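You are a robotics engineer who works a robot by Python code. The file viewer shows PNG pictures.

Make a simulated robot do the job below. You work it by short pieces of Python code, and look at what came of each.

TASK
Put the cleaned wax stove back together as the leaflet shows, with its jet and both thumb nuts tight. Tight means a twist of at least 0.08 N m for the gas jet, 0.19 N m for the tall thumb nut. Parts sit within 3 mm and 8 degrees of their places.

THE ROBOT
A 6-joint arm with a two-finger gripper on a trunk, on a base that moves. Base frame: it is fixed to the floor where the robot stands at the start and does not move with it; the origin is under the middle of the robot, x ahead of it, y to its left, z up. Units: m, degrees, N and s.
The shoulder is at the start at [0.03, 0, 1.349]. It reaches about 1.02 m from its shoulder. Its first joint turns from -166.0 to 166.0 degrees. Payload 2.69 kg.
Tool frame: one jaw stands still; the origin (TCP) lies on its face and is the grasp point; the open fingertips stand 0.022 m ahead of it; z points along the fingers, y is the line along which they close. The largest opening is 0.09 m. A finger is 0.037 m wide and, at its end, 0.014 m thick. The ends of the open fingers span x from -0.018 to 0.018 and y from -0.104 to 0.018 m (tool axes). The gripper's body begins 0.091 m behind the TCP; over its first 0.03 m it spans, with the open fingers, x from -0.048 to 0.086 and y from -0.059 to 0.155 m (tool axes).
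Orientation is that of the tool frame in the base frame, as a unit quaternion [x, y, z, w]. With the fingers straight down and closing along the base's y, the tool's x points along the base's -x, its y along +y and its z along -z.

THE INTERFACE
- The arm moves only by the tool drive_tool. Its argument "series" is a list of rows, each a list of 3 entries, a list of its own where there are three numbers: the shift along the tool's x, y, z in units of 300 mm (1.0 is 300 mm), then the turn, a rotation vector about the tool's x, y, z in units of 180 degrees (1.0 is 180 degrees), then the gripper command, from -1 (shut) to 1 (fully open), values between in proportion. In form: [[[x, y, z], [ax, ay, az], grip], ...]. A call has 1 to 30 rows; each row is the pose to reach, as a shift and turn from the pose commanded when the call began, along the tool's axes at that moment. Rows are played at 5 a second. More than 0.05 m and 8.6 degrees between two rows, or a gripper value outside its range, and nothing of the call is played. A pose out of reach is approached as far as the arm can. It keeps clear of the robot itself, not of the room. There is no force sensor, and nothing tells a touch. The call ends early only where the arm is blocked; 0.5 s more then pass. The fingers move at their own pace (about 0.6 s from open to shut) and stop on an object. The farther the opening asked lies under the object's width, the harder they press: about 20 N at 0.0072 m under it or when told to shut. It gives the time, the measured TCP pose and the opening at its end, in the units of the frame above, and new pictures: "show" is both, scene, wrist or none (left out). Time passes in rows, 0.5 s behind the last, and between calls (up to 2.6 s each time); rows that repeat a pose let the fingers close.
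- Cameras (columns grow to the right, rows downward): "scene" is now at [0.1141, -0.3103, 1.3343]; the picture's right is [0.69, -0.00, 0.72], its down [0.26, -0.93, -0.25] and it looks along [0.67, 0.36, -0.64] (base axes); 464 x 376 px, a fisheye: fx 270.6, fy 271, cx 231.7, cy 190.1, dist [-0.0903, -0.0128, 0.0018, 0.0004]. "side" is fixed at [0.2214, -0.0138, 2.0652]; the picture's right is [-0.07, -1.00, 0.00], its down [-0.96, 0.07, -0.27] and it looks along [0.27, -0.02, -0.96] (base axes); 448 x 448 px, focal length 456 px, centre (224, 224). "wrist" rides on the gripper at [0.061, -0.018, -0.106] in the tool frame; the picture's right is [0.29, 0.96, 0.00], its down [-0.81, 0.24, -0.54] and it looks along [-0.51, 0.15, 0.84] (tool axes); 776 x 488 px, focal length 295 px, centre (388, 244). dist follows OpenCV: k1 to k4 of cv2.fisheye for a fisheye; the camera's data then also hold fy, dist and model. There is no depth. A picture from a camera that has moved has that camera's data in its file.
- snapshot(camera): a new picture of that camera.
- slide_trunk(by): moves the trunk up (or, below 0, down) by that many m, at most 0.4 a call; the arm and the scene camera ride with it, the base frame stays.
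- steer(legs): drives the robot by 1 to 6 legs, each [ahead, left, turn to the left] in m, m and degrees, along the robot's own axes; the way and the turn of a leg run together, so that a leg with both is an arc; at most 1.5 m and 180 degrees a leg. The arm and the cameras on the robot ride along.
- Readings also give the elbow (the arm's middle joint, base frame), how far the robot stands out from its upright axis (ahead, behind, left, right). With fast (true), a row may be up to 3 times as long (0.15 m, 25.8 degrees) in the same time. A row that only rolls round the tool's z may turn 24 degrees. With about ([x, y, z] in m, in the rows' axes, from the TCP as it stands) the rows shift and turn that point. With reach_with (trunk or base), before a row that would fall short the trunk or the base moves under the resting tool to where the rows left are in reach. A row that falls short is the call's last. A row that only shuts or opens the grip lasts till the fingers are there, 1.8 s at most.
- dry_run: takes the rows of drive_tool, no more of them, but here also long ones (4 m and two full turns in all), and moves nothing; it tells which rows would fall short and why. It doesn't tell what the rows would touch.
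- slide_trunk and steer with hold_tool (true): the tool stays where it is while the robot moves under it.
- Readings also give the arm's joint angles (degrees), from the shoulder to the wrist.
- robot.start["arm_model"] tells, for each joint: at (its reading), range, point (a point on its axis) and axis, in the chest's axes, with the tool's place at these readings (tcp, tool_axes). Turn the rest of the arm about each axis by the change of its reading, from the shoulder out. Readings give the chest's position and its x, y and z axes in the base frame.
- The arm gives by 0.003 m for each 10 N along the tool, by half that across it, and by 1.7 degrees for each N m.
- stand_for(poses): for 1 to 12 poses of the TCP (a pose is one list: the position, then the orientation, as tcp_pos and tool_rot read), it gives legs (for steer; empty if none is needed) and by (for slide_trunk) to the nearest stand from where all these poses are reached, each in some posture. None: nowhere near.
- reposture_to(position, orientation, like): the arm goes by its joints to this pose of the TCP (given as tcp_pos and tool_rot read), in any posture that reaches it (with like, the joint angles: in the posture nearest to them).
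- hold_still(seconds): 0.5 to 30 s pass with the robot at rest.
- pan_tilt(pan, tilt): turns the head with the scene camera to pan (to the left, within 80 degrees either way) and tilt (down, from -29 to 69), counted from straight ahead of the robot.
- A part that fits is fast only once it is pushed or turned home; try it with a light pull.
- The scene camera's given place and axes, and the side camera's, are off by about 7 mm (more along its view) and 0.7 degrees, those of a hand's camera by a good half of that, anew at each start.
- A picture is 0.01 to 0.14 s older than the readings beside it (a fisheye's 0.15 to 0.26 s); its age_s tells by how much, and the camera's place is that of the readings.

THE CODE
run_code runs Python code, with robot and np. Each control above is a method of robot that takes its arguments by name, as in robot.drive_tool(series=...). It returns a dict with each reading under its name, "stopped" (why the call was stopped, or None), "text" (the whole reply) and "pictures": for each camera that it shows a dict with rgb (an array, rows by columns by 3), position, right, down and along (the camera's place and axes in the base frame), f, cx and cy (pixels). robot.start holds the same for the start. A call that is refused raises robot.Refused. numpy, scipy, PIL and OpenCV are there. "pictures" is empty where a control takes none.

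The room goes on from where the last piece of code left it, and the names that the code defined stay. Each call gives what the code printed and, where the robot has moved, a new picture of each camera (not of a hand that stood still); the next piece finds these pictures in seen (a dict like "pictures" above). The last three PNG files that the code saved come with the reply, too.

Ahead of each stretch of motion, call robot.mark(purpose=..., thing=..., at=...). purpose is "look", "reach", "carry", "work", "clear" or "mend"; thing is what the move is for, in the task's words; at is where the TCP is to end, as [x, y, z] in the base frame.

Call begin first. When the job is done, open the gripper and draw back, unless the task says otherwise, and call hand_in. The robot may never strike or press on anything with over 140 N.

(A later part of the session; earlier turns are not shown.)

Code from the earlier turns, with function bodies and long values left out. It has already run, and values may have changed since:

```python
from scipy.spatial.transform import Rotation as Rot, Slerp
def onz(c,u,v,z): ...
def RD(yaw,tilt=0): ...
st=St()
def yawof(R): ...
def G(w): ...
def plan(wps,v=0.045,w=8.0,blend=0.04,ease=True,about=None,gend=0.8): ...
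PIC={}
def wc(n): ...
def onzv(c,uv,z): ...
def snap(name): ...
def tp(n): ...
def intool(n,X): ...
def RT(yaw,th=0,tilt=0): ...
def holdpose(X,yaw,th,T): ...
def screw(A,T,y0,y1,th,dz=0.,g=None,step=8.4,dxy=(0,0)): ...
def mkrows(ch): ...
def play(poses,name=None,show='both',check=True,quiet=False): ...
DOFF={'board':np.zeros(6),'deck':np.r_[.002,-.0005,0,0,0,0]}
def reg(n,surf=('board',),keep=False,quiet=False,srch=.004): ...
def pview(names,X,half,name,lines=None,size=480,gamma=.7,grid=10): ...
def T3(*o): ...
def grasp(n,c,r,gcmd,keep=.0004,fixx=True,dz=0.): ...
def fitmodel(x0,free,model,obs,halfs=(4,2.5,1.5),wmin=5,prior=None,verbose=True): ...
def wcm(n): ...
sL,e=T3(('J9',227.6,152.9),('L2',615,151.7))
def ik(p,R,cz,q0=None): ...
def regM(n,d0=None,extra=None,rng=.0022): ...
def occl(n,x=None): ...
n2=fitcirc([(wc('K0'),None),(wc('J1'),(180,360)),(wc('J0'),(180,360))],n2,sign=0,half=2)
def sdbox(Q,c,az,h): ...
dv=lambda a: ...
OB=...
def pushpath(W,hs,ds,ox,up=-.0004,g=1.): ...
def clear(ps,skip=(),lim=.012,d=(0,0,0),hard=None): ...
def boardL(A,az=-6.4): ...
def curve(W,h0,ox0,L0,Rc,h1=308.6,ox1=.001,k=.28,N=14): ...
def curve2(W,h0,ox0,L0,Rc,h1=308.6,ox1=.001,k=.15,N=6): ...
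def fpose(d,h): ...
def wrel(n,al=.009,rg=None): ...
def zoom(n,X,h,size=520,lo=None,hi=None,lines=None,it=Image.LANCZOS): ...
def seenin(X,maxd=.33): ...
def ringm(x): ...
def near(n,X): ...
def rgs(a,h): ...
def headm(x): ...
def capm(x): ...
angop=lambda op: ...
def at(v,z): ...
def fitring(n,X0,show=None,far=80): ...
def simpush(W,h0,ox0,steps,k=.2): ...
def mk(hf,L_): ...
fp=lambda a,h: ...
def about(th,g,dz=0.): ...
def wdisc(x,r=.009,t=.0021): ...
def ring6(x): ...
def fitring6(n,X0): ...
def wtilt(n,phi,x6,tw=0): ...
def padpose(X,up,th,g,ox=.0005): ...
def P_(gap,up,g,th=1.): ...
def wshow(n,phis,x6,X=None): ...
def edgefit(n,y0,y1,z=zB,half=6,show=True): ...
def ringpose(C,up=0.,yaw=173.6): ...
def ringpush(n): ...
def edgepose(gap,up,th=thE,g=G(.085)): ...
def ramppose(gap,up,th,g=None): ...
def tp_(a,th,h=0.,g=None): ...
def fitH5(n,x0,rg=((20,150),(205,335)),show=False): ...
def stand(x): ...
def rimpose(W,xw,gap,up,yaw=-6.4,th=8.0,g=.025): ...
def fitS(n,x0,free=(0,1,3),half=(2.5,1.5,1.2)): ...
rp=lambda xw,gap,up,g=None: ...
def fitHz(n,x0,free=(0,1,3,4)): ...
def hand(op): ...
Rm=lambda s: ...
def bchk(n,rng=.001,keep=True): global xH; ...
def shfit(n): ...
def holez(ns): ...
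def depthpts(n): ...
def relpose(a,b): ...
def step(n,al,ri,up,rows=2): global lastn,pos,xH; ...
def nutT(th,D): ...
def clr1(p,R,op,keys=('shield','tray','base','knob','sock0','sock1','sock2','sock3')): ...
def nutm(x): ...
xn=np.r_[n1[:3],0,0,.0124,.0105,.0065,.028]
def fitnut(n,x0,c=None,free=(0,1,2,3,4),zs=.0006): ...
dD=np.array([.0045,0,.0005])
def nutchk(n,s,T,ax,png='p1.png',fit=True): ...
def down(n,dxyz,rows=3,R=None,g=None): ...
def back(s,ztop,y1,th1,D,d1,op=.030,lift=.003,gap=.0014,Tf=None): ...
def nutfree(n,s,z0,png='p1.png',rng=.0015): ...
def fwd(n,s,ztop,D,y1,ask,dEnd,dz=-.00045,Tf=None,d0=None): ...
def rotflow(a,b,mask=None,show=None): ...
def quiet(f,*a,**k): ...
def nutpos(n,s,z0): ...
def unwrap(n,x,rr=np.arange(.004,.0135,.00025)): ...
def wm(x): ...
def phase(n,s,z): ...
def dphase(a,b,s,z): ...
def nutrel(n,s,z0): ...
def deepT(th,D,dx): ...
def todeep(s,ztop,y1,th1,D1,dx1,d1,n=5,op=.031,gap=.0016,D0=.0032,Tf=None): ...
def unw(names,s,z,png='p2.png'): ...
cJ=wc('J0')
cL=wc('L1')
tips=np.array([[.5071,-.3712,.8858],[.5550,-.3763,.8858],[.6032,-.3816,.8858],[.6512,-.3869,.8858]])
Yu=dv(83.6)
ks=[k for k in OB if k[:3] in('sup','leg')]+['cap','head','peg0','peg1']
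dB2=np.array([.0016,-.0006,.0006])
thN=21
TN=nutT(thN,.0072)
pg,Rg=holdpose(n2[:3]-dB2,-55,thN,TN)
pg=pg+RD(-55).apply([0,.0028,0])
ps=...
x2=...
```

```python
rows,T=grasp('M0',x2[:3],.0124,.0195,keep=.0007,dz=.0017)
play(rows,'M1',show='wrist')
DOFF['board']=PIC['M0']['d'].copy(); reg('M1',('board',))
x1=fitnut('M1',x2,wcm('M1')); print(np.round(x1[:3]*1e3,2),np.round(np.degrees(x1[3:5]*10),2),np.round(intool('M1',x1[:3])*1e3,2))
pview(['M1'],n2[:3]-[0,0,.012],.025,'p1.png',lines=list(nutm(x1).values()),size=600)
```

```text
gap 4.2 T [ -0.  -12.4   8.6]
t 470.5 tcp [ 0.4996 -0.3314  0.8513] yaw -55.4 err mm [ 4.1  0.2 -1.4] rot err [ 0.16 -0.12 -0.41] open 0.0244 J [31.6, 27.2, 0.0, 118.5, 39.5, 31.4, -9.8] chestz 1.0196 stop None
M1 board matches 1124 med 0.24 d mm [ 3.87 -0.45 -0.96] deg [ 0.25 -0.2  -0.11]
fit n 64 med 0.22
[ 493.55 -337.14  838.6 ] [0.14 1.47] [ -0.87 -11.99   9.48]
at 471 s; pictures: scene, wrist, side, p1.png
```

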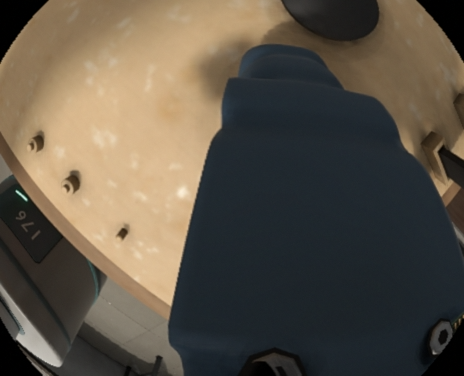

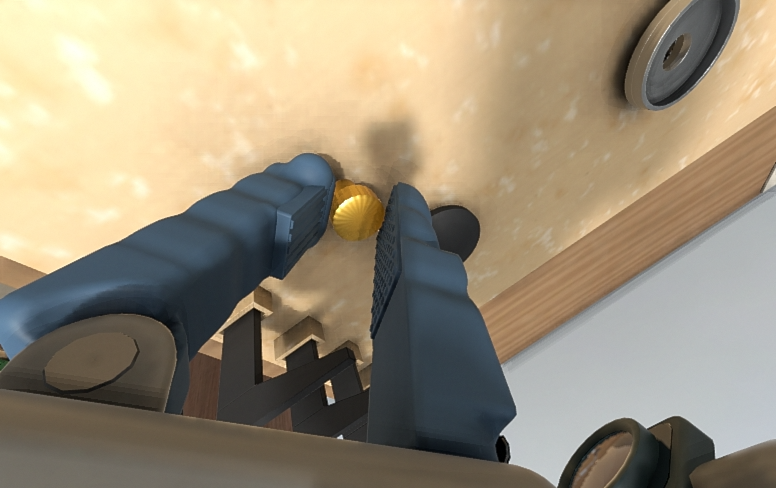

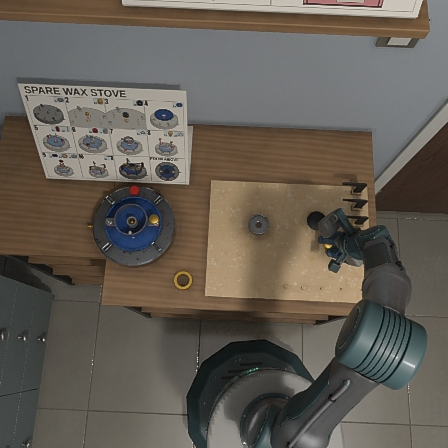

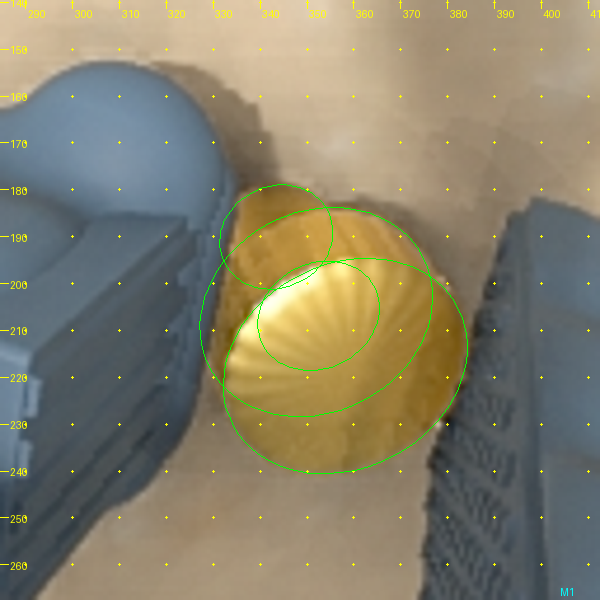

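```python
p,R=tp('M1'); TM1=intool('M1',x1[:3]); axM=R.inv().apply(Rot.from_rotvec([x1[3]*10,x1[4]*10,0]).apply([0,0,1]))
for db in ((.012,.035),(.015,.05),(.02,.07)):
    print('base +',db); q=np.array([-30,50,0,60,10,90,-50])
    for y in (68,80,100,120,140,160,180,190,195,200):
        p,R=holdpose([sL[0]-.0055,sL[1]-.0005,.9000],y,27,deepT(27,.004,.007)); q,e=ik(p-[db[0],db[1],0],R,1.02,q)
        p,R=holdpose([sL[0],sL[1],.9000],y,27,deepT(27,.004,.007))
        print('  ',y,q,e,{k:float(v) for k,v in clr1(p,R,.023,('shield','tray','knob','nR')).items()} if db[0]==.012 else '')
```

```text
base + (0.012, 0.035)
   68 [-28.  55.   0.  55.  20.  88. -44.] 0.0 {'fix': 17.2, 'mov': 1.0}
   80 [-29.  58.   0.  49.  17.  94. -53.] 0.0 {'fix': 14.2, 'mov': 5.3}
   100 [-31.  62.   0.  41.  10. 102. -69.] 0.0 {'fix': 8.7, 'mov': 13.5}
   120 [-34.  64.   0.  38.   2. 105. -86.] 0.0 {'fix': 3.8, 'mov': 22.0}
   140 [ -37.   62.    0.   41.   -6.  103. -103.] 0.0 {'fix': 1.8, 'mov': 22.0}
   160 [ -39.   58.    0.   49.  -13.   96. -120.] 0.0 {'fix': 1.9, 'mov': 22.3}
   180 [ -41.   53.    0.   59.  -20.   87. -134.] 0.0 {'fix': 2.7, 'mov': 22.7}
   190 [ -42.   51.    0.   64.  -23.   81. -141.] 0.0 {'fix': 2.0, 'mov': 22.4}
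   195 [ -42.   49.    0.   67.  -24.   78. -145.] 0.0 {'fix': 1.4, 'mov': 22.2}
   200 [ -43.   48.    0.   69.  -26.   75. -148.] 0.0 {'fix': 0.5, 'mov': 22.0}
base + (0.015, 0.05)
   68 [-27.  53.   0.  58.  20.  87. -46.] 0.0 
   80 [-28.  56.   0.  53.  16.  93. -55.] 0.0 
   100 [-30.  60.   0.  46.   9. 100. -70.] 0.0 
   120 [-33.  61.   0.  44.   2. 102. -87.] 0.0 
   140 [ -36.   59.    0.   47.   -6.  100. -104.] 0.0 
   160 [ -38.   56.    0.   54.  -14.   94. -120.] 0.0 
   180 [ -40.   51.    0.   63.  -20.   85. -134.] 0.0 
   190 [ -41.   49.    0.   68.  -23.   79. -141.] 0.0 
   195 [ -42.   47.    0.   70.  -25.   76. -145.] 0.0 
   200 [ -42.   46.    0.   73.  -26.   74. -148.] 0.0 
base + (0.02, 0.07)
   68 [-25.  51.   0.  63.  20.  85. -48.] 0.0 
   80 [-27.  53.   0.  58.  16.  90. -56.] 0.0 
   100 [-29.  56.   0.  53.   9.  97. -72.] 0.0 
   120 [-32.  57.   0.  51.   1.  99. -88.] 0.0 
   140 [ -35.   56.    0.   54.   -7.   97. -104.] 0.0 
   160 [ -37.   53.    0.   60.  -14.   91. -120.] 0.0 
   180 [ -39.   48.    0.   68.  -21.   82. -134.] 0.0 
   190 [ -40.   46.    0.   73.  -24.   77. -141.] 0.0 
   195 [ -41.   45.    0.   75.  -25.   74. -144.] 0.0 
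   200 [ -41.   44.    0.   77.  -26.   71. -148.] 0.0
at 471 s; pictures: none, as the robot has not moved
```

```python
db=(.012,.045); q=np.array([-42,46,0,73,-26,74,-148])
for dx in (0,.007):
  for y in (200,210,220,225,230,235,240):
    p,R=holdpose([sL[0]-.0055,sL[1]-.0005,.9000],y,26,deepT(26,.004,dx)); q,e=ik(p-[db[0],db[1],0],R,1.02,q)
    p,R=holdpose([sL[0],sL[1],.9000],y,26,deepT(26,.004,dx))
    print(dx,y,q,e,{k:float(v) for k,v in clr1(p,R,.023,('shield','tray','knob','nR')).items()})
print(robot.stand_for(poses=[[*map(float,holdpose([sL[0]-.0055,sL[1],.9],y,26,nutT(26,.004))[0]),*map(float,RT(y,26).as_quat())] for y in (90,120,150,180,210)]))
```

```text
0 200 [ -41.   47.    0.   70.  -25.   74. -149.] 0.0 {'fix': 1.0, 'mov': 22.7}
0 210 [ -42.   45.    0.   74.  -27.   69. -156.] 0.0 {'fix': 0.2, 'mov': 22.6}
0 220 [ -42.   43.    0.   79.  -29.   63. -163.] 0.0 {'fix': 0.2, 'mov': 22.6}
0 225 [ -42.   41.    0.   81.  -30.   60. -167.] 0.0 {'fix': 0.2, 'mov': 21.0}
0 230 [ -42.   40.    0.   83.  -31.   57. -170.] 0.0 {'fix': 0.2, 'mov': 19.3}
0 235 [ -42.   39.    0.   85.  -32.   54. -174.] 0.0 {'fix': 0.2, 'mov': 17.6}
0 240 [ -42.   38.    0.   87.  -32.   51. -178.] 0.0 {'fix': 0.2, 'mov': 15.2}
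0.007 200 [ -42.   46.    0.   72.  -25.   74. -149.] 0.0 {'fix': 0.6, 'mov': 22.7}
0.007 210 [ -42.   44.    0.   76.  -27.   68. -156.] 0.0 {'fix': 0.2, 'mov': 22.6}
0.007 220 [ -42.   42.    0.   81.  -30.   62. -163.] 0.0 {'fix': 0.2, 'mov': 20.1}
0.007 225 [ -42.   40.    0.   83.  -31.   59. -166.] 0.0 {'fix': 0.2, 'mov': 17.9}
0.007 230 [ -42.   39.    0.   85.  -31.   56. -170.] 0.0 {'fix': 0.2, 'mov': 15.7}
0.007 235 [ -42.   38.    0.   87.  -32.   53. -174.] 0.0 {'fix': 0.2, 'mov': 13.6}
0.007 240 [ -41.   37.    0.   89.  -33.   50. -178.] 0.0 {'fix': 0.2, 'mov': 11.4}
{'stopped': None, 'text': 'legs: [[0.075, 0.225, 0.0]]\nby: 0.0', 'legs': [[0.075, 0.225, 0.0]], 'by': 0.0, 'pictures': {}}
at 471 s; pictures: scene, wrist, side
```

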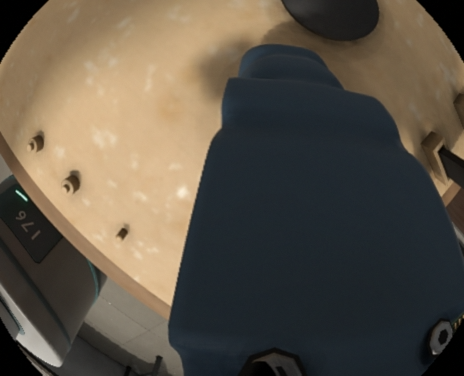

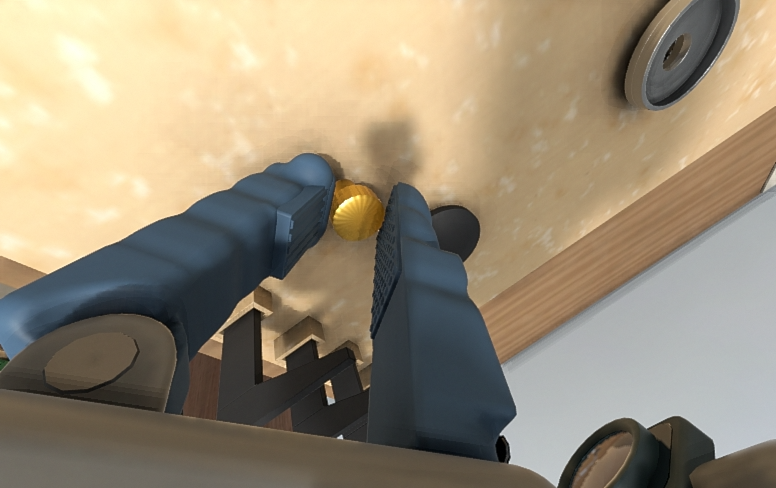

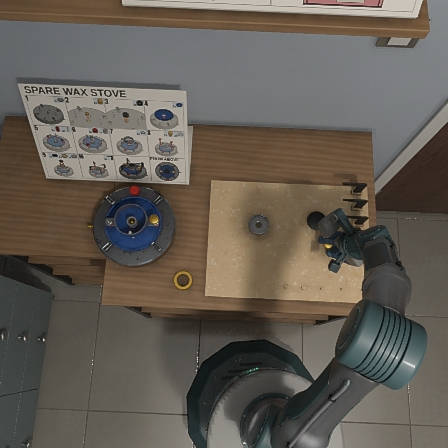

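```python
for db in ((.012,.05),(.015,.075)):
    poses=[(st.p+[0,.02,.08],st.R,st.g),(np.array([.54,-.03,.95]),RT(20,23),st.g)]
    for y in (70,90,105,120,135,150,170,190,210,225):
        p,R=holdpose([sL[0]-.0055,sL[1]-.0005,.9000],y,27,deepT(27,.004,.007)); poses.append((p-[db[0],db[1],0],R,st.g))
    print(db,robot.dry_run(series=mkrows(poses))['text'])
```

```text
(0.012, 0.05) would fall short: row 7, 8, 9, 10, 11, 12 (row 7: the arm would meet the robot's body; short by 0.002 m and 16.0 degrees; another posture of the arm reaches the last pose; with reach_with the robot looks for a place from which the rows are in reach)
(0.015, 0.075) every row is in reach
at 471 s; pictures: scene, wrist, side
```

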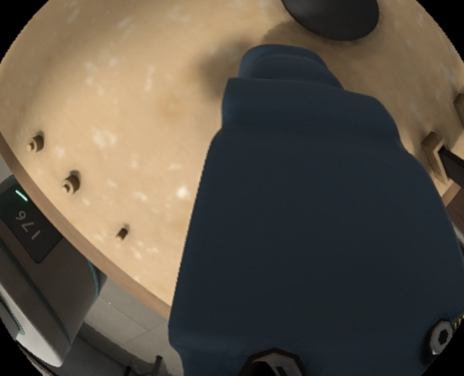

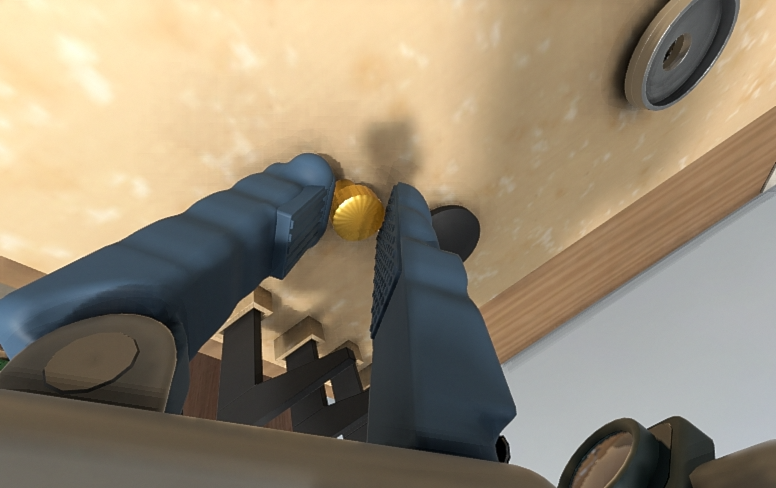

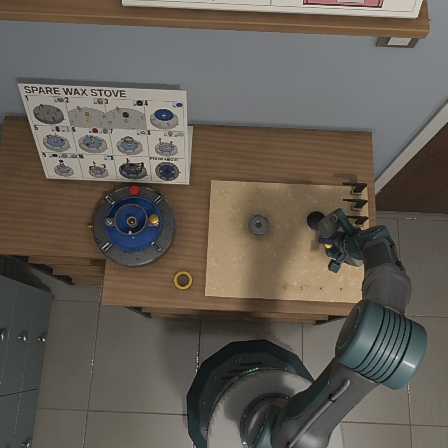

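```python
OB.pop('n2',None)
thN=23
pt,Rt=holdpose(np.array([sL[0],sL[1],.8837+.028+.007])-dD,224,thN,TM1)
robot.mark(purpose='carry',thing='tall thumb nut',at=[float(a) for a in pt])
ps=plan([(st.p+[0,.004,.03],st.R,st.g,.02),(np.array([.50,-.24,.94]),RT(-25,22),st.g),(np.array([.52,-.08,.96]),RT(75,23),st.g)],blend=[.012,.04],w=8.3)
clear(ps,d=dB2,hard=.003)
play(ps,'M2',show=None)
b0=np.array(st.r['robot x, y, heading']); tcp0=np.array(st.r['tcp_pos'])
r=robot.steer(legs=[[.018,.09,0]]); print(r['text'])
b1=np.array(r['robot x, y, heading']); print(b0,b1,np.array(r['tcp_pos'])-tcp0)
```

```text
19 rows;
t 475.6 tcp [ 0.5231 -0.0812  0.9584] yaw 74.7 err mm [ 3.1 -1.2 -1.6] rot err [-0.14 -0.09 -0.32] open 0.0244 J [-3.1, 31.0, 0.0, 91.3, 7.1, 79.5, -74.1] chestz 1.0206 stop None
t: 477.0
tcp_pos: [0.5412, 0.0079, 0.9595]
tool_rot: [-0.594, 0.779, 0.157, -0.121]
opening: 0.0244
joint angles: [-3.1, 31.0, 0.0, 91.3, 7.1, 79.5, -74.1]
elbow: [0.2914, -0.0323, 1.3479]
trunk travel left (down, up): [-0.089, 0.451]
robot x, y, heading: [0.0182, -0.0486, 0.2]
stands out: [0.664, 0.27, 0.27, 0.27]
chest position: [0.0209, -0.0486, 1.0204]
chest axes: [[1.0, 0.0014, -0.0033], [-0.0014, 1.0, -0.0004], [0.0033, 0.0004, 1.0]]
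head pan, tilt: [5.0, 45.0]
[ 0.0013 -0.1409  0.1   ] [ 0.0182 -0.0486  0.2   ] [0.0181 0.0891 0.0011]
at 477 s; pictures: scene, wrist, side
```

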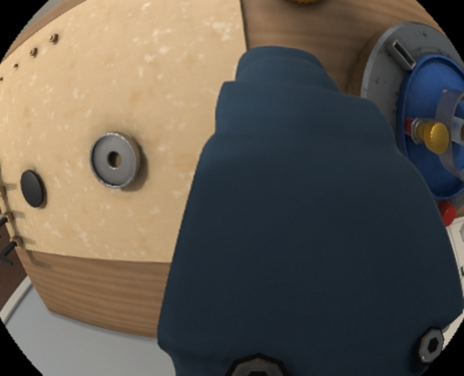

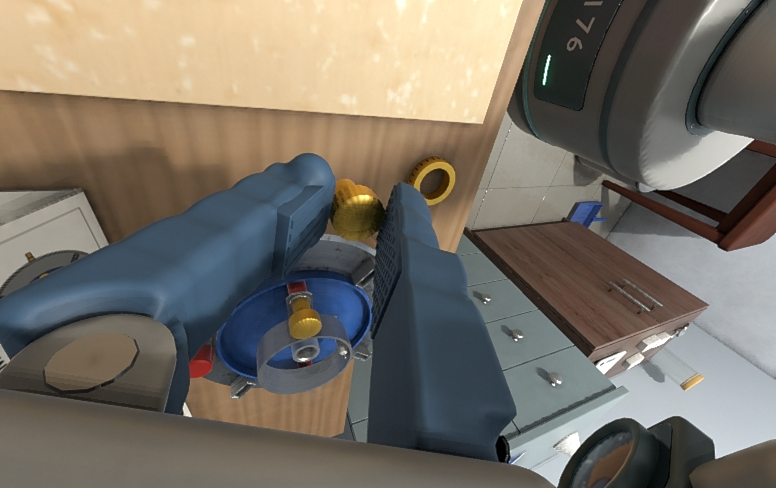

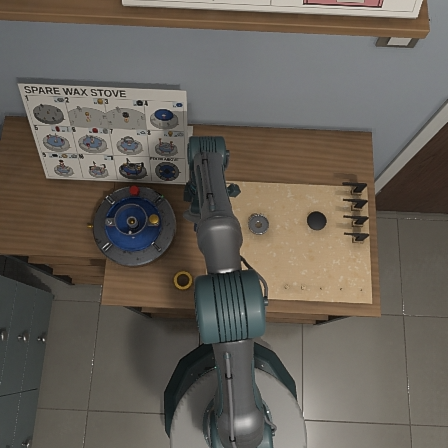

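```python
st.p=st.p+[.017,.0895,0]; st.r=r
BASE=np.array([.017,.0895,0]); ik0=ik
def ik(p,R,cz=1.02,q0=None): return ik0(np.array(p)-BASE,R,cz,q0)
snap('M3'); DOFF['board']=np.array([.003,-.0005,0,0,0,0]); reg('M3',('board',),srch=.006)
DOFF['deck']=np.r_[PIC['M3']['d'][:3]+[.003,.001,0],0,0,np.radians(.7)]
regM('M3',extra=None,rng=.002)
print(DOFF)
```

```text
M3 board matches 221 med 0.24 d mm [ 1.75 -0.27  0.31] deg [-0.02 -0.06 -0.02]
M3 edges 135 med 0.17 d mm [ 7.76  0.04 -0.55] deg [-0.01  0.06  0.65]
scores [86, 85, 85, 85]
{'board': array([ 0.003 , -0.0005,  0.    ,  0.    ,  0.    ,  0.    ]), 'deck': array([0.0048, 0.0007, 0.0003, 0.    , 0.    , 0.0122])}
at 477 s; pictures: none, as the robot has not moved
```

```python
dD=np.array([.0048,.0005,.0003])
pt,Rt=holdpose(np.array([sL[0],sL[1],.8837+.028+.006])-dD,223,thN,TM1)
ps=plan([(np.array([.565,.16,.965]),RT(160,23),st.g),(pt+[0,0,.022],Rt,st.g),(pt,Rt,st.g,.012)],blend=[.04,.012],w=8.3)
clear(ps,d=dD,hard=.002)
play(ps,'M4')
DOFF['deck']=np.r_[dD,0,0,np.radians(.7)]
regM('M4',extra=occl('M4'),rng=.002); DOFF['deck']=PIC['M4']['d'].copy()
e=nutchk('M4',sL,TM1,axM)
```

```text
21 rows;
t 481.6 tcp [0.5946 0.2581 0.9292] yaw -137.3 err mm [ 5.3 -0.1 -1.6] rot err [-0.25 -0.41 -0.33] open 0.0244 J [-37.8, 36.5, 0.0, 86.8, -27.9, 57.6, -169.4] chestz 1.0209 stop None
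M4 edges 154 med 0.11 d mm [ 6.5   1.35 -0.82] deg [ 0.06 -0.15  0.61]
scores [111, 111, 110, 110]
fit n 63 med 0.13
moved in the jaws [ 0.16 -0.47 -0.47] [-0.14  1.68]
bottom from stud tip [2.26 0.92 4.77] tilt [-1.17 -0.25] top z 0.9166
at 482 s; pictures: scene, wrist, side, p1.png
```

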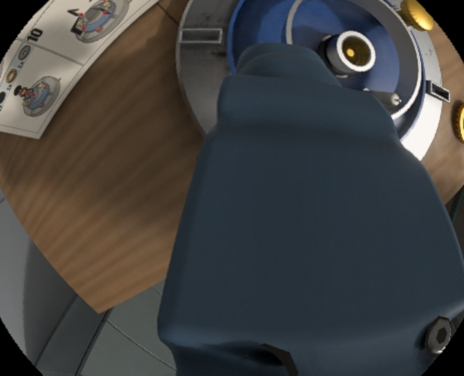

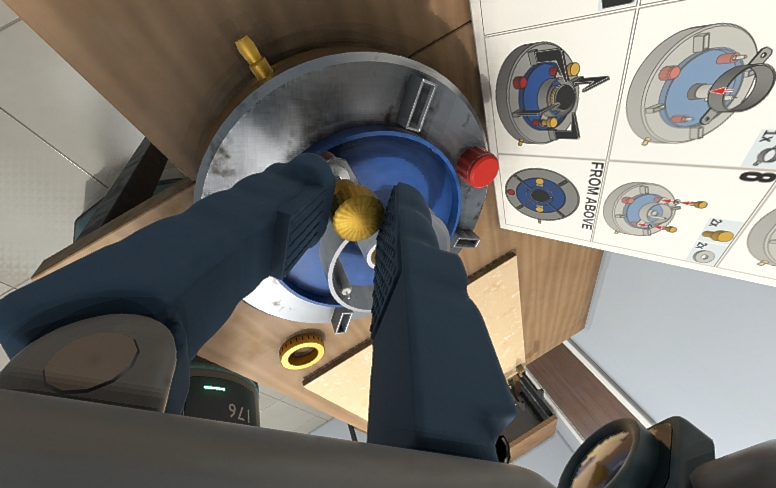

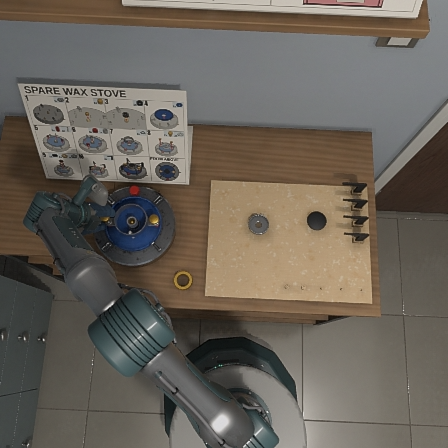

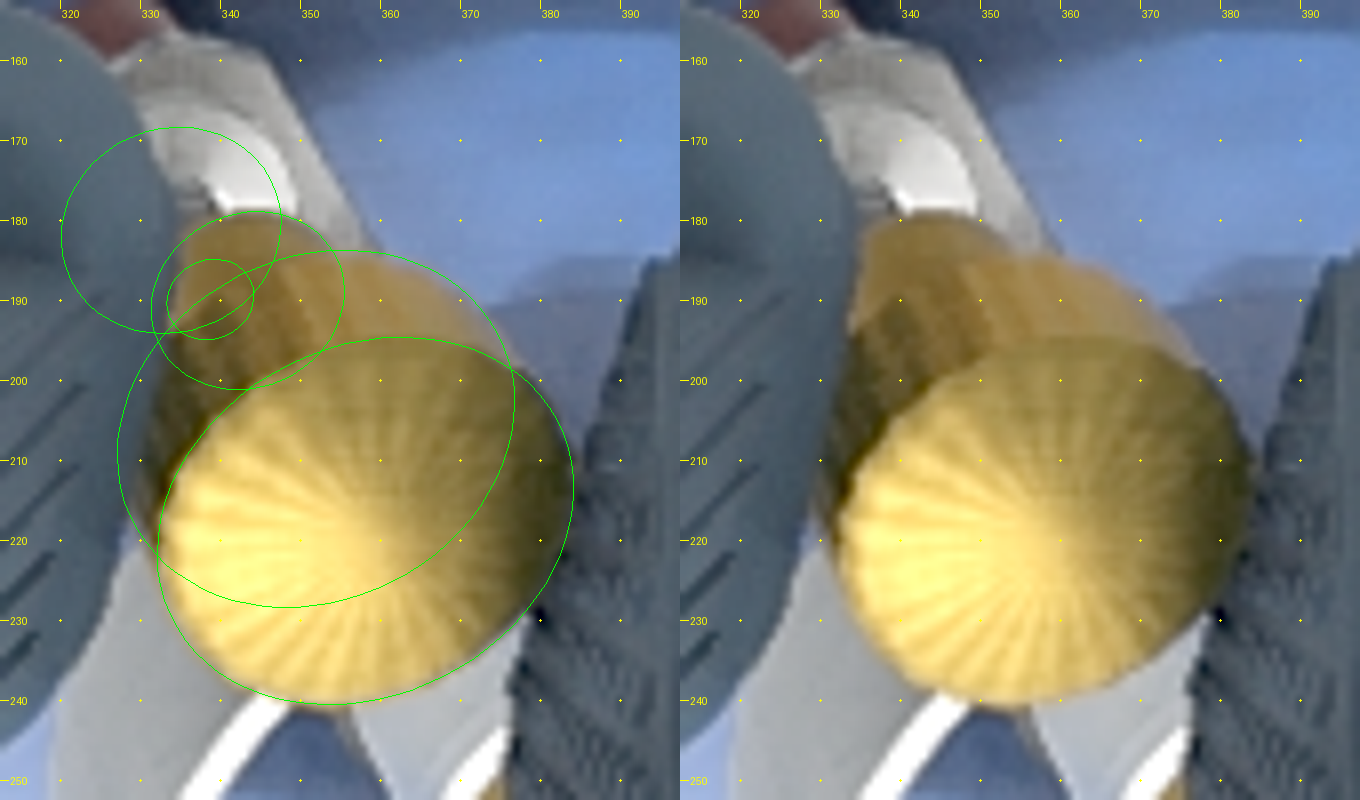

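```python
down('M5',(-1.7,-.6,-3.0),3)
e=nutchk('M5',sL,TM1,axM)
```

```text
t 482.6 tcp [0.5927 0.2557 0.9258] yaw -137.3 err mm [ 5.1 -1.9 -2. ] rot err [-0.25 -0.41 -0.33] open 0.0244 J [-37.9, 36.5, 0.0, 87.4, -28.1, 57.2, -169.0] chestz 1.0209 stop None
M5 edges 151 med 0.16 d mm [ 5.94  1.39 -0.75] deg [ 0.07 -0.24  0.61]
scores [110, 109, 109, 109]
fit n 63 med 0.17
moved in the jaws [ 0.14 -0.47 -0.45] [0.01 1.45]
bottom from stud tip [0.07 0.37 1.84] tilt [-1.26 -0.26] top z 0.9136
at 483 s; pictures: scene, wrist, side, p1.png
```

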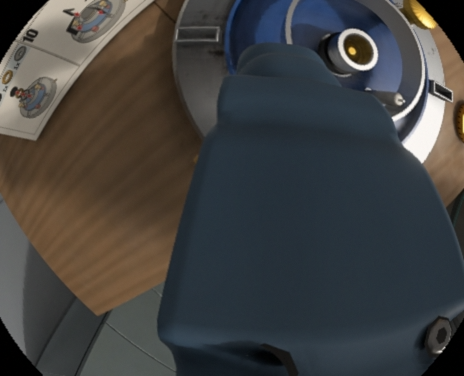

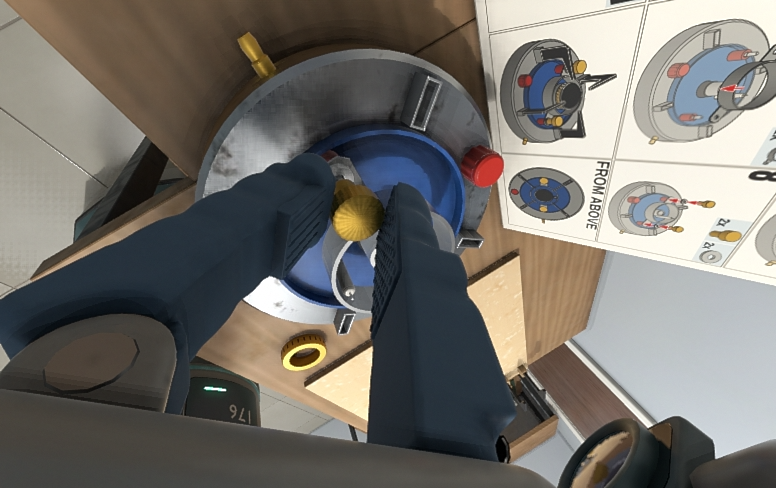

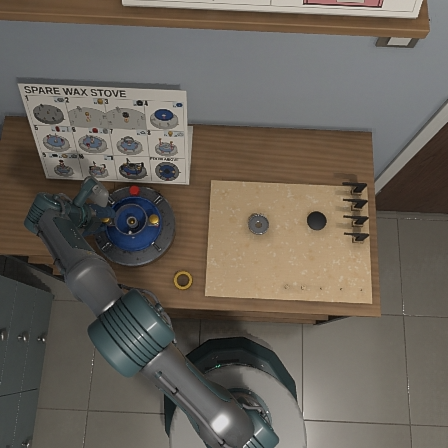

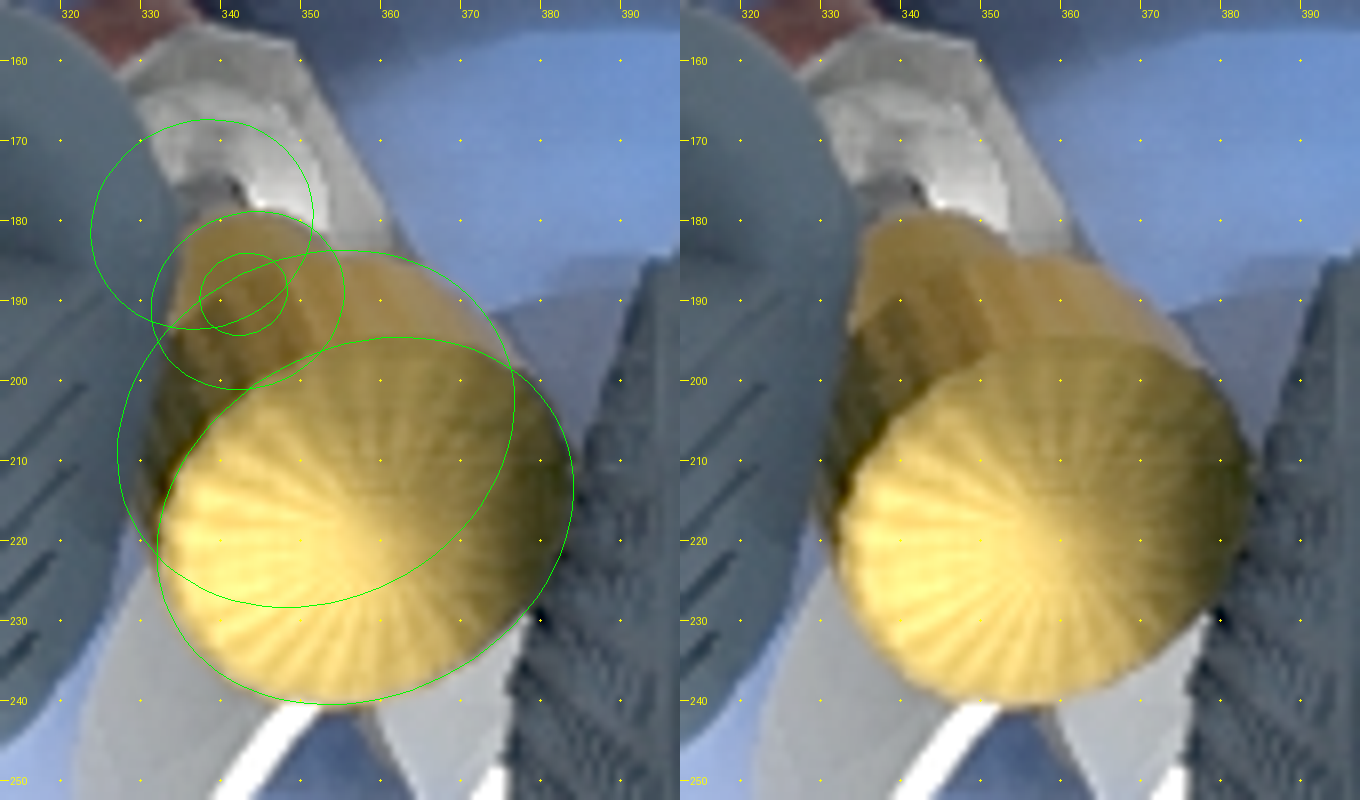

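```python
down('M6',(.3,0,-5.0),3)
e=nutchk('M6',sL,TM1,axM)
```

```text
t 483.4 tcp [0.5932 0.2562 0.9215] yaw -137.3 err mm [ 5.3 -1.4 -1.3] rot err [-0.25 -0.41 -0.33] open 0.0244 J [-37.9, 36.8, 0.0, 87.6, -28.3, 56.7, -168.7] chestz 1.0209 stop None
M6 edges 149 med 0.11 d mm [ 5.62  0.99 -0.39] deg [ 0.07 -0.23  0.63]
scores [104, 104, 104, 104]
fit n 62 med 0.18
moved in the jaws [ 0.15 -0.42 -0.47] [-0.25  1.18]
bottom from stud tip [ 0.04 -0.03 -2.81] tilt [-1.25 -0.25] top z 0.9090
at 483 s; pictures: scene, wrist, side, p1.png
```

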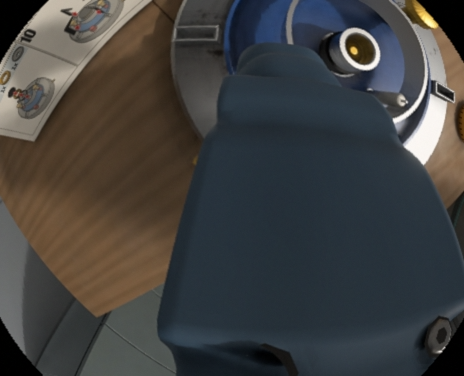

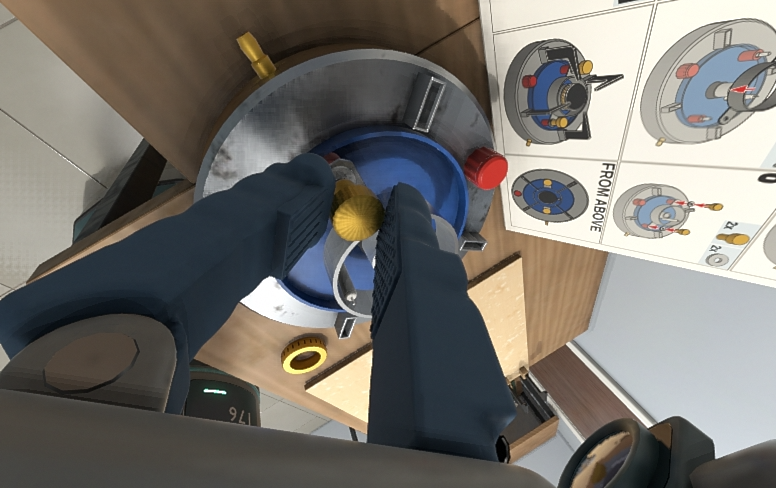

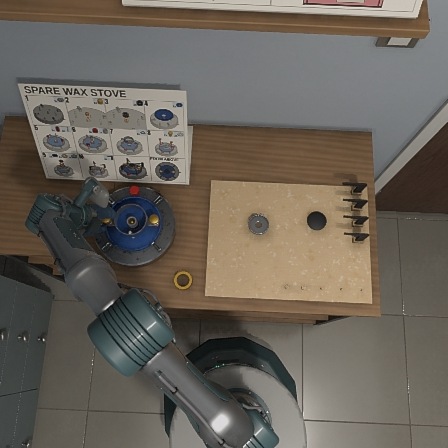

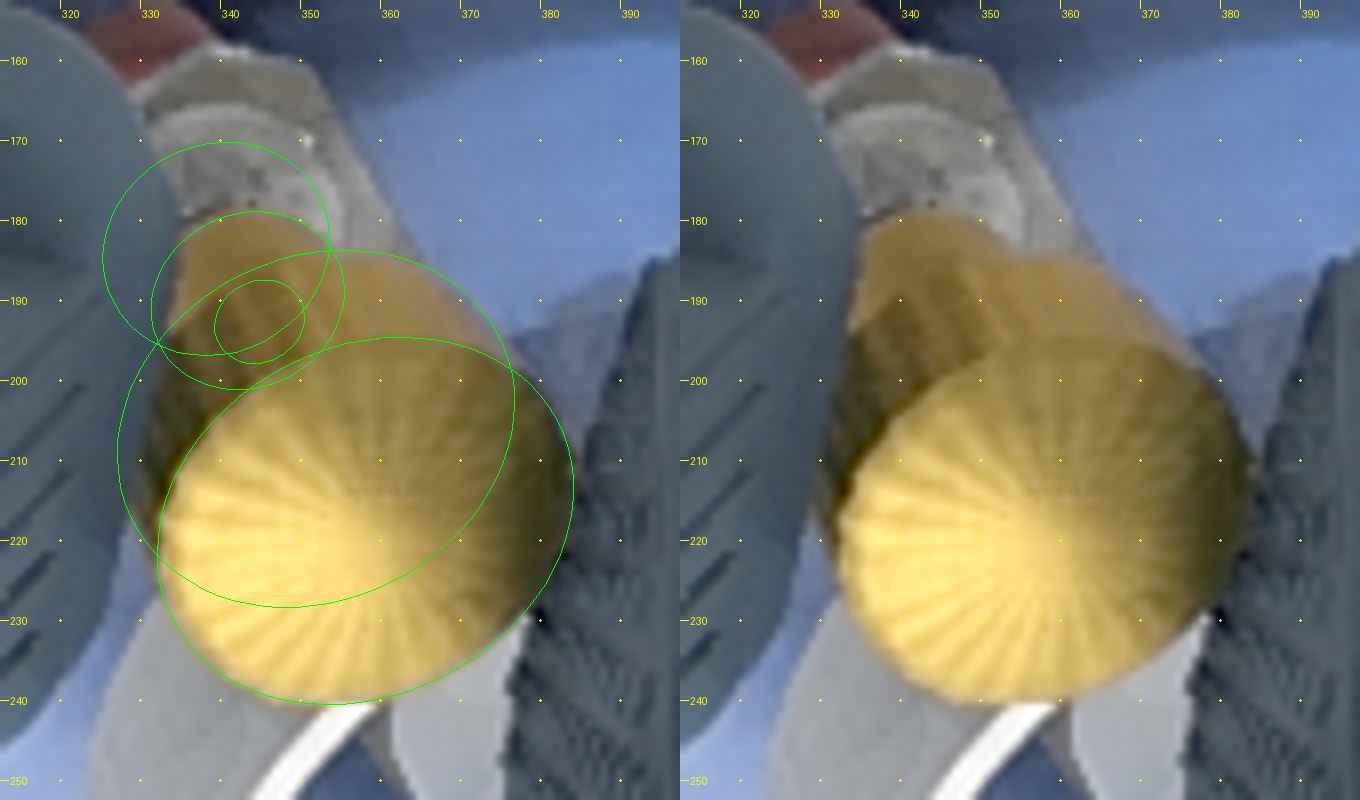

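```python
down('M7',(.2,0,-5.2),3)
e=nutchk('M7',sL,TM1,axM); p,R=tp('M7'); print('tip z',(p+R.apply([0,0,.022]))[2])
```

```text
t 484.2 tcp [0.5931 0.2556 0.9174] yaw -137.2 err mm [ 5.  -2.  -0.2] rot err [-0.2  -0.24 -0.24] open 0.0244 J [-37.8, 37.2, 0.0, 87.6, -28.3, 56.4, -168.6] chestz 1.0209 stop None
M7 edges 148 med 0.10 d mm [5.97 0.96 0.1 ] deg [ 0.02 -0.2   0.62]
scores [111, 111, 111, 110]
fit n 63 med 0.17
moved in the jaws [ 0.14 -0.54 -0.69] [0.19 1.72]
bottom from stud tip [ 0.55 -0.09 -7.52] tilt [-1.22 -0.2 ] top z 0.9043
tip z 0.8974772335817883
at 484 s; pictures: scene, wrist, side, p1.png
```

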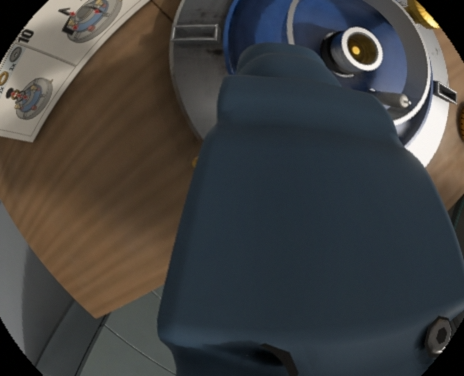

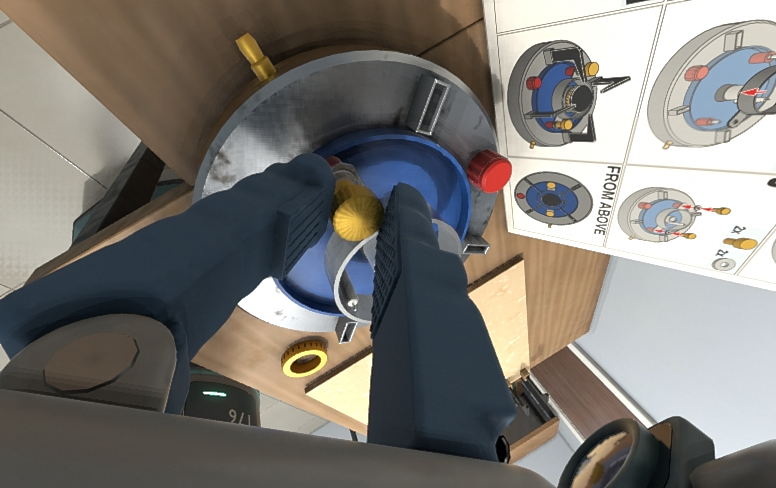

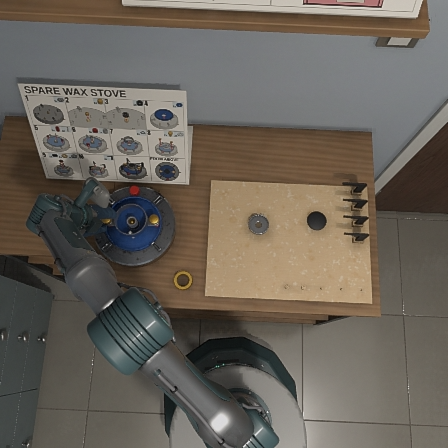

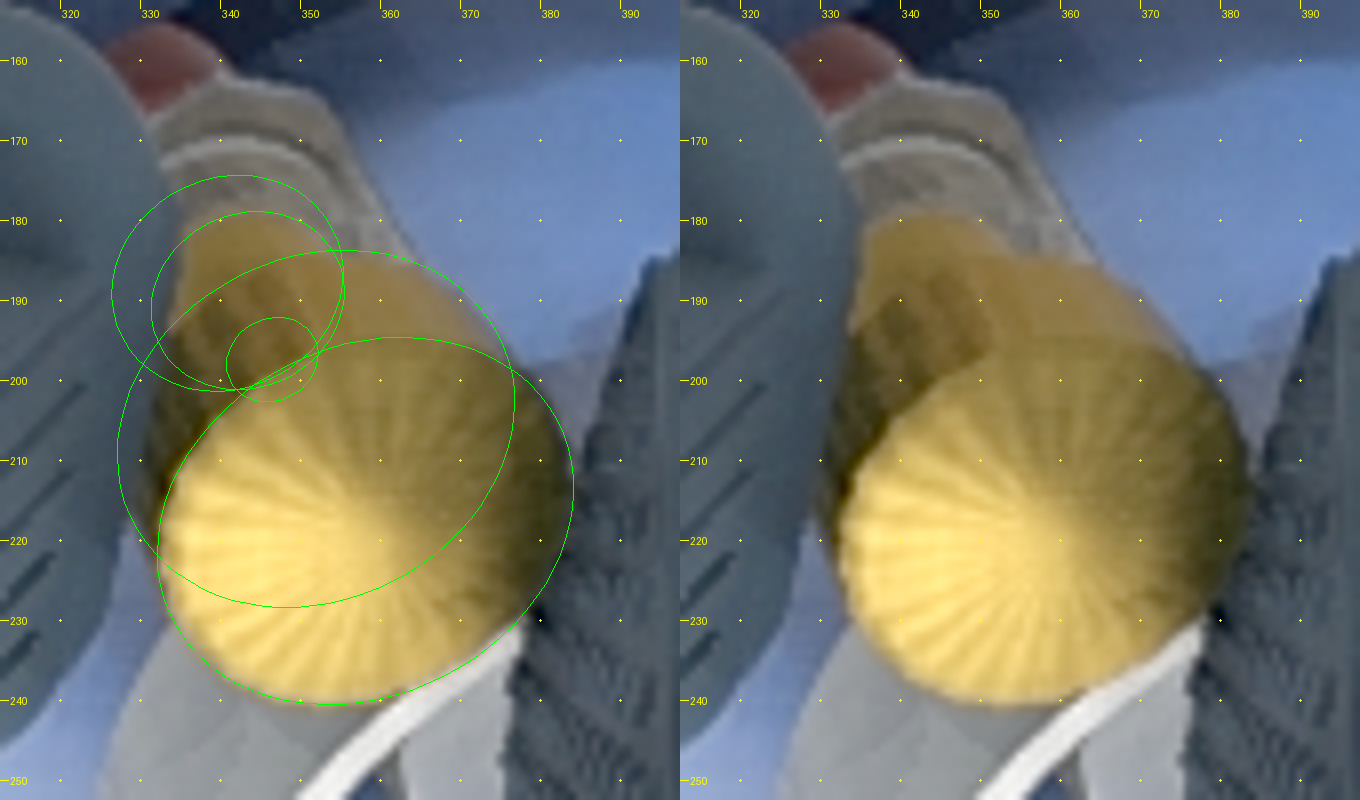

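```python
p,R=tp('M7'); TM2=TM1+R.inv().apply([.00014,-.0005,-.0005])
A=st.p+st.R.apply(TM2); print(A+PIC['M7']['d'][:3]-np.r_[sL[:2],0])
ps=screw(A,TM2,223,92,thN,dz=-.0009,dxy=(.0011,-.0002))
clear(ps,skip=('sL',),d=(.005,.001,0))
robot.mark(purpose='work',thing='tall thumb nut',at=[float(a) for a in ps[-1][0]])
play(ps,'M8')
DOFF['deck']=np.array([.0048,.001,0,0,0,np.radians(.7)])
xq=nutfree('M8',sL,.9036)
```

```text
[ 0.0001 -0.0006  0.9038]
16 rows; fix-shield 0.6@14, mov-shield 3.1@15
t 487.8 tcp [0.582  0.2588 0.9164] yaw 91.8 err mm [ 5.1 -1.5 -0.3] rot err [-0.22  0.09 -0.22] open 0.0241 J [-26.3, 50.3, 0.0, 62.8, 9.3, 88.0, -67.4] chestz 1.0209 stop None
M8 edges 137 med 0.19 d mm [4.92 1.55 0.85] deg [-0.03  0.09  0.64]
scores [93, 93, 93, 92]
fit n 60 med 0.18
nut top [-0.05 -0.05] z 0.9031 in tool [ -1.25 -11.81  10.63] tip z 0.8973
at 488 s; pictures: scene, wrist, side, p1.png
```

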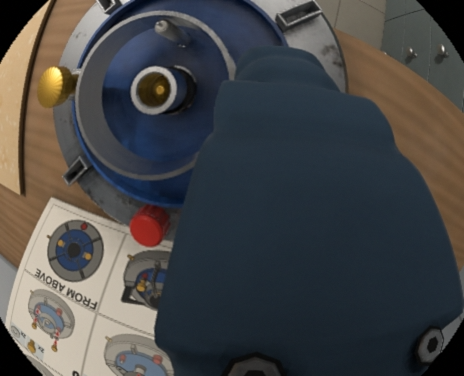

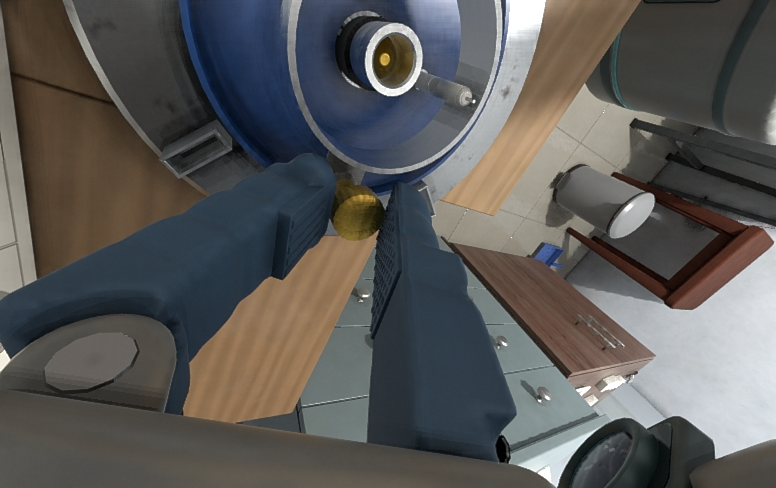

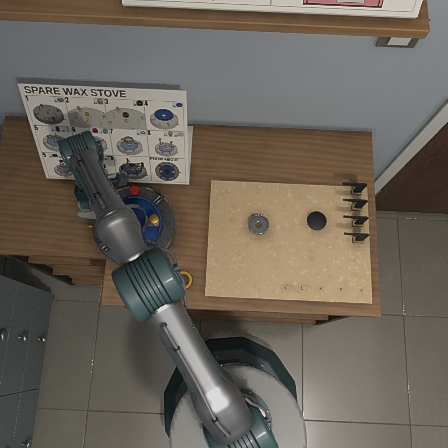

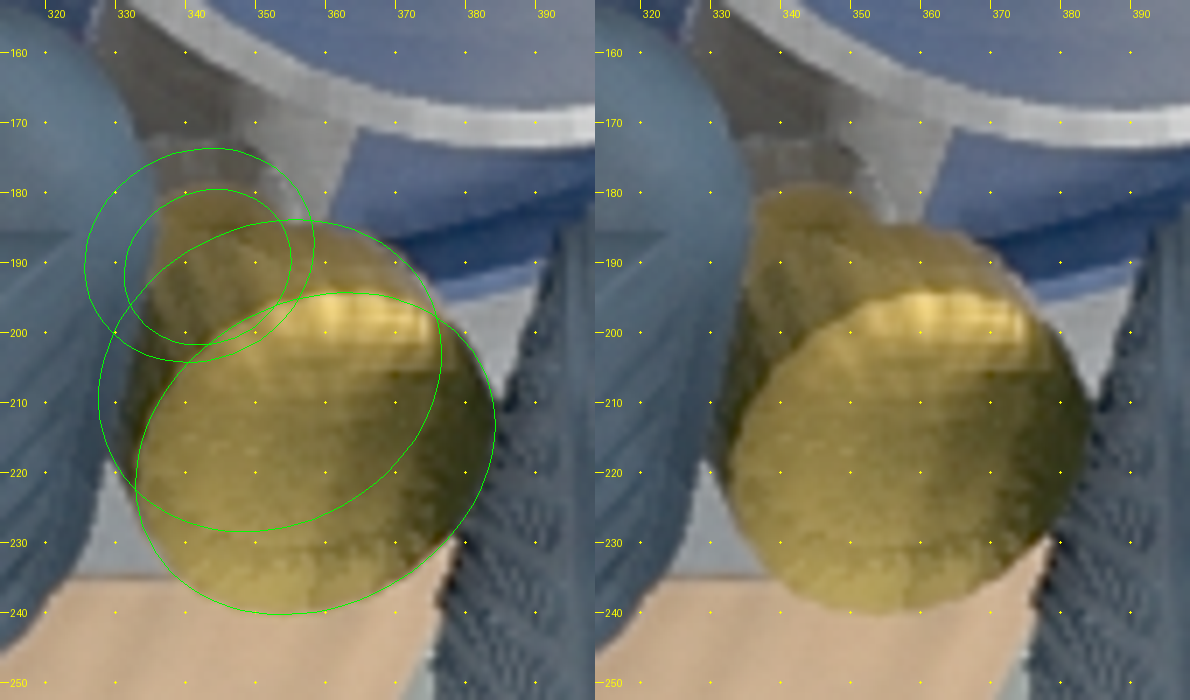

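```python
def back2(s,ztop,y1,th1,T1,T0,d0,d1,op=.030,lift=.003,gap=.0014):
    y0=yawof(st.R); y0+=360*round((y1-140-y0)/360); th0=np.degrees(np.arcsin(st.R.apply([0,1,0])[2])); p0=st.p.copy(); h=RD(y0).apply([0,1,0])
    ps=[(p0+h*.0004+[0,0,.0006],st.R,G(op)),(p0+h*.001+[0,0,lift*.7],st.R,G(op))]
    n=int(np.ceil(np.hypot(y1-y0,th1-th0)/8.45)); S=np.array([s[0],s[1],ztop])
    for i in range(1,n+1):
        u=i/n; th=th0+(th1-th0)*u; y=y0+(y1-y0)*u; L=lift*min(1,(n-i)/1.6); T=T1+[(T0[0]-T1[0])*(1-u),0,0]
        p,R=holdpose(S-(d0+(d1-d0)*u)+[0,0,L],y,th,T); ps.append((p+RD(y).apply([0,gap,0]),R,G(op)))
    return ps
def fwd2(s,ztop,T,y1,ask,d0,dEnd,dz=-.0004):
    y0=yawof(st.R)%360; th=np.degrees(np.arcsin(st.R.apply([0,1,0])[2])); A=np.array([s[0],s[1],ztop])-d0
    p,R=holdpose(A,y0,th,T); ps=[(p,R,st.g),(p,R,G(ask)),(p,R,G(ask))]; dd=d0-np.array(dEnd)
    return ps+screw(A,T,y0,y1,th,dz=dz+dd[2],g=G(ask),dxy=dd[:2],step=8.45)
dS=np.array([.0059,.0011,-.0004]); dE=np.array([.0048,.0013,.0006]); DX=.006
ps=back2(sL,.9034,223,24,deepT(24,.0064,DX),np.array([-.0012,0,0]),dE,dS)
OB['nL']=('c',sL,.0124,.893,.9034)
clear(ps[1:],skip=('sL',),d=(.0053,.0012,0))
play(ps,'M9',show='wrist')
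DOFF['deck']=PIC['M7']['d'].copy()
xq=nutfree('M9',sL,.9034); print(nutrel('M9',sL,.9034))
```

```text
17 rows; fix-nL 1.2@0, fix-shield 1.6@16, mov-nL 4.1@6, mov-shield 5.3@0
t 492.5 tcp [0.5896 0.2508 0.9179] yaw -137.1 err mm [ 5.9 -1.6  0.2] rot err [-0.31  0.01 -0.1 ] open 0.0302 J [-37.9, 36.5, 0.0, 89.2, -29.6, 55.9, -167.8] chestz 1.0209 stop None
M9 edges 144 med 0.12 d mm [ 6.34  1.06 -0.03] deg [-0.1  -0.08  0.85]
scores [103, 103, 102, 102]
fit n 87 med 0.24
nut top [-0.   -0.01] z 0.9037 in tool [  5.82 -13.25   9.27] tip z 0.8975
(np.float64(0.9039304300449046), np.float64(-0.000377566274934829))
at 492 s; pictures: scene, wrist, side, p1.png
```

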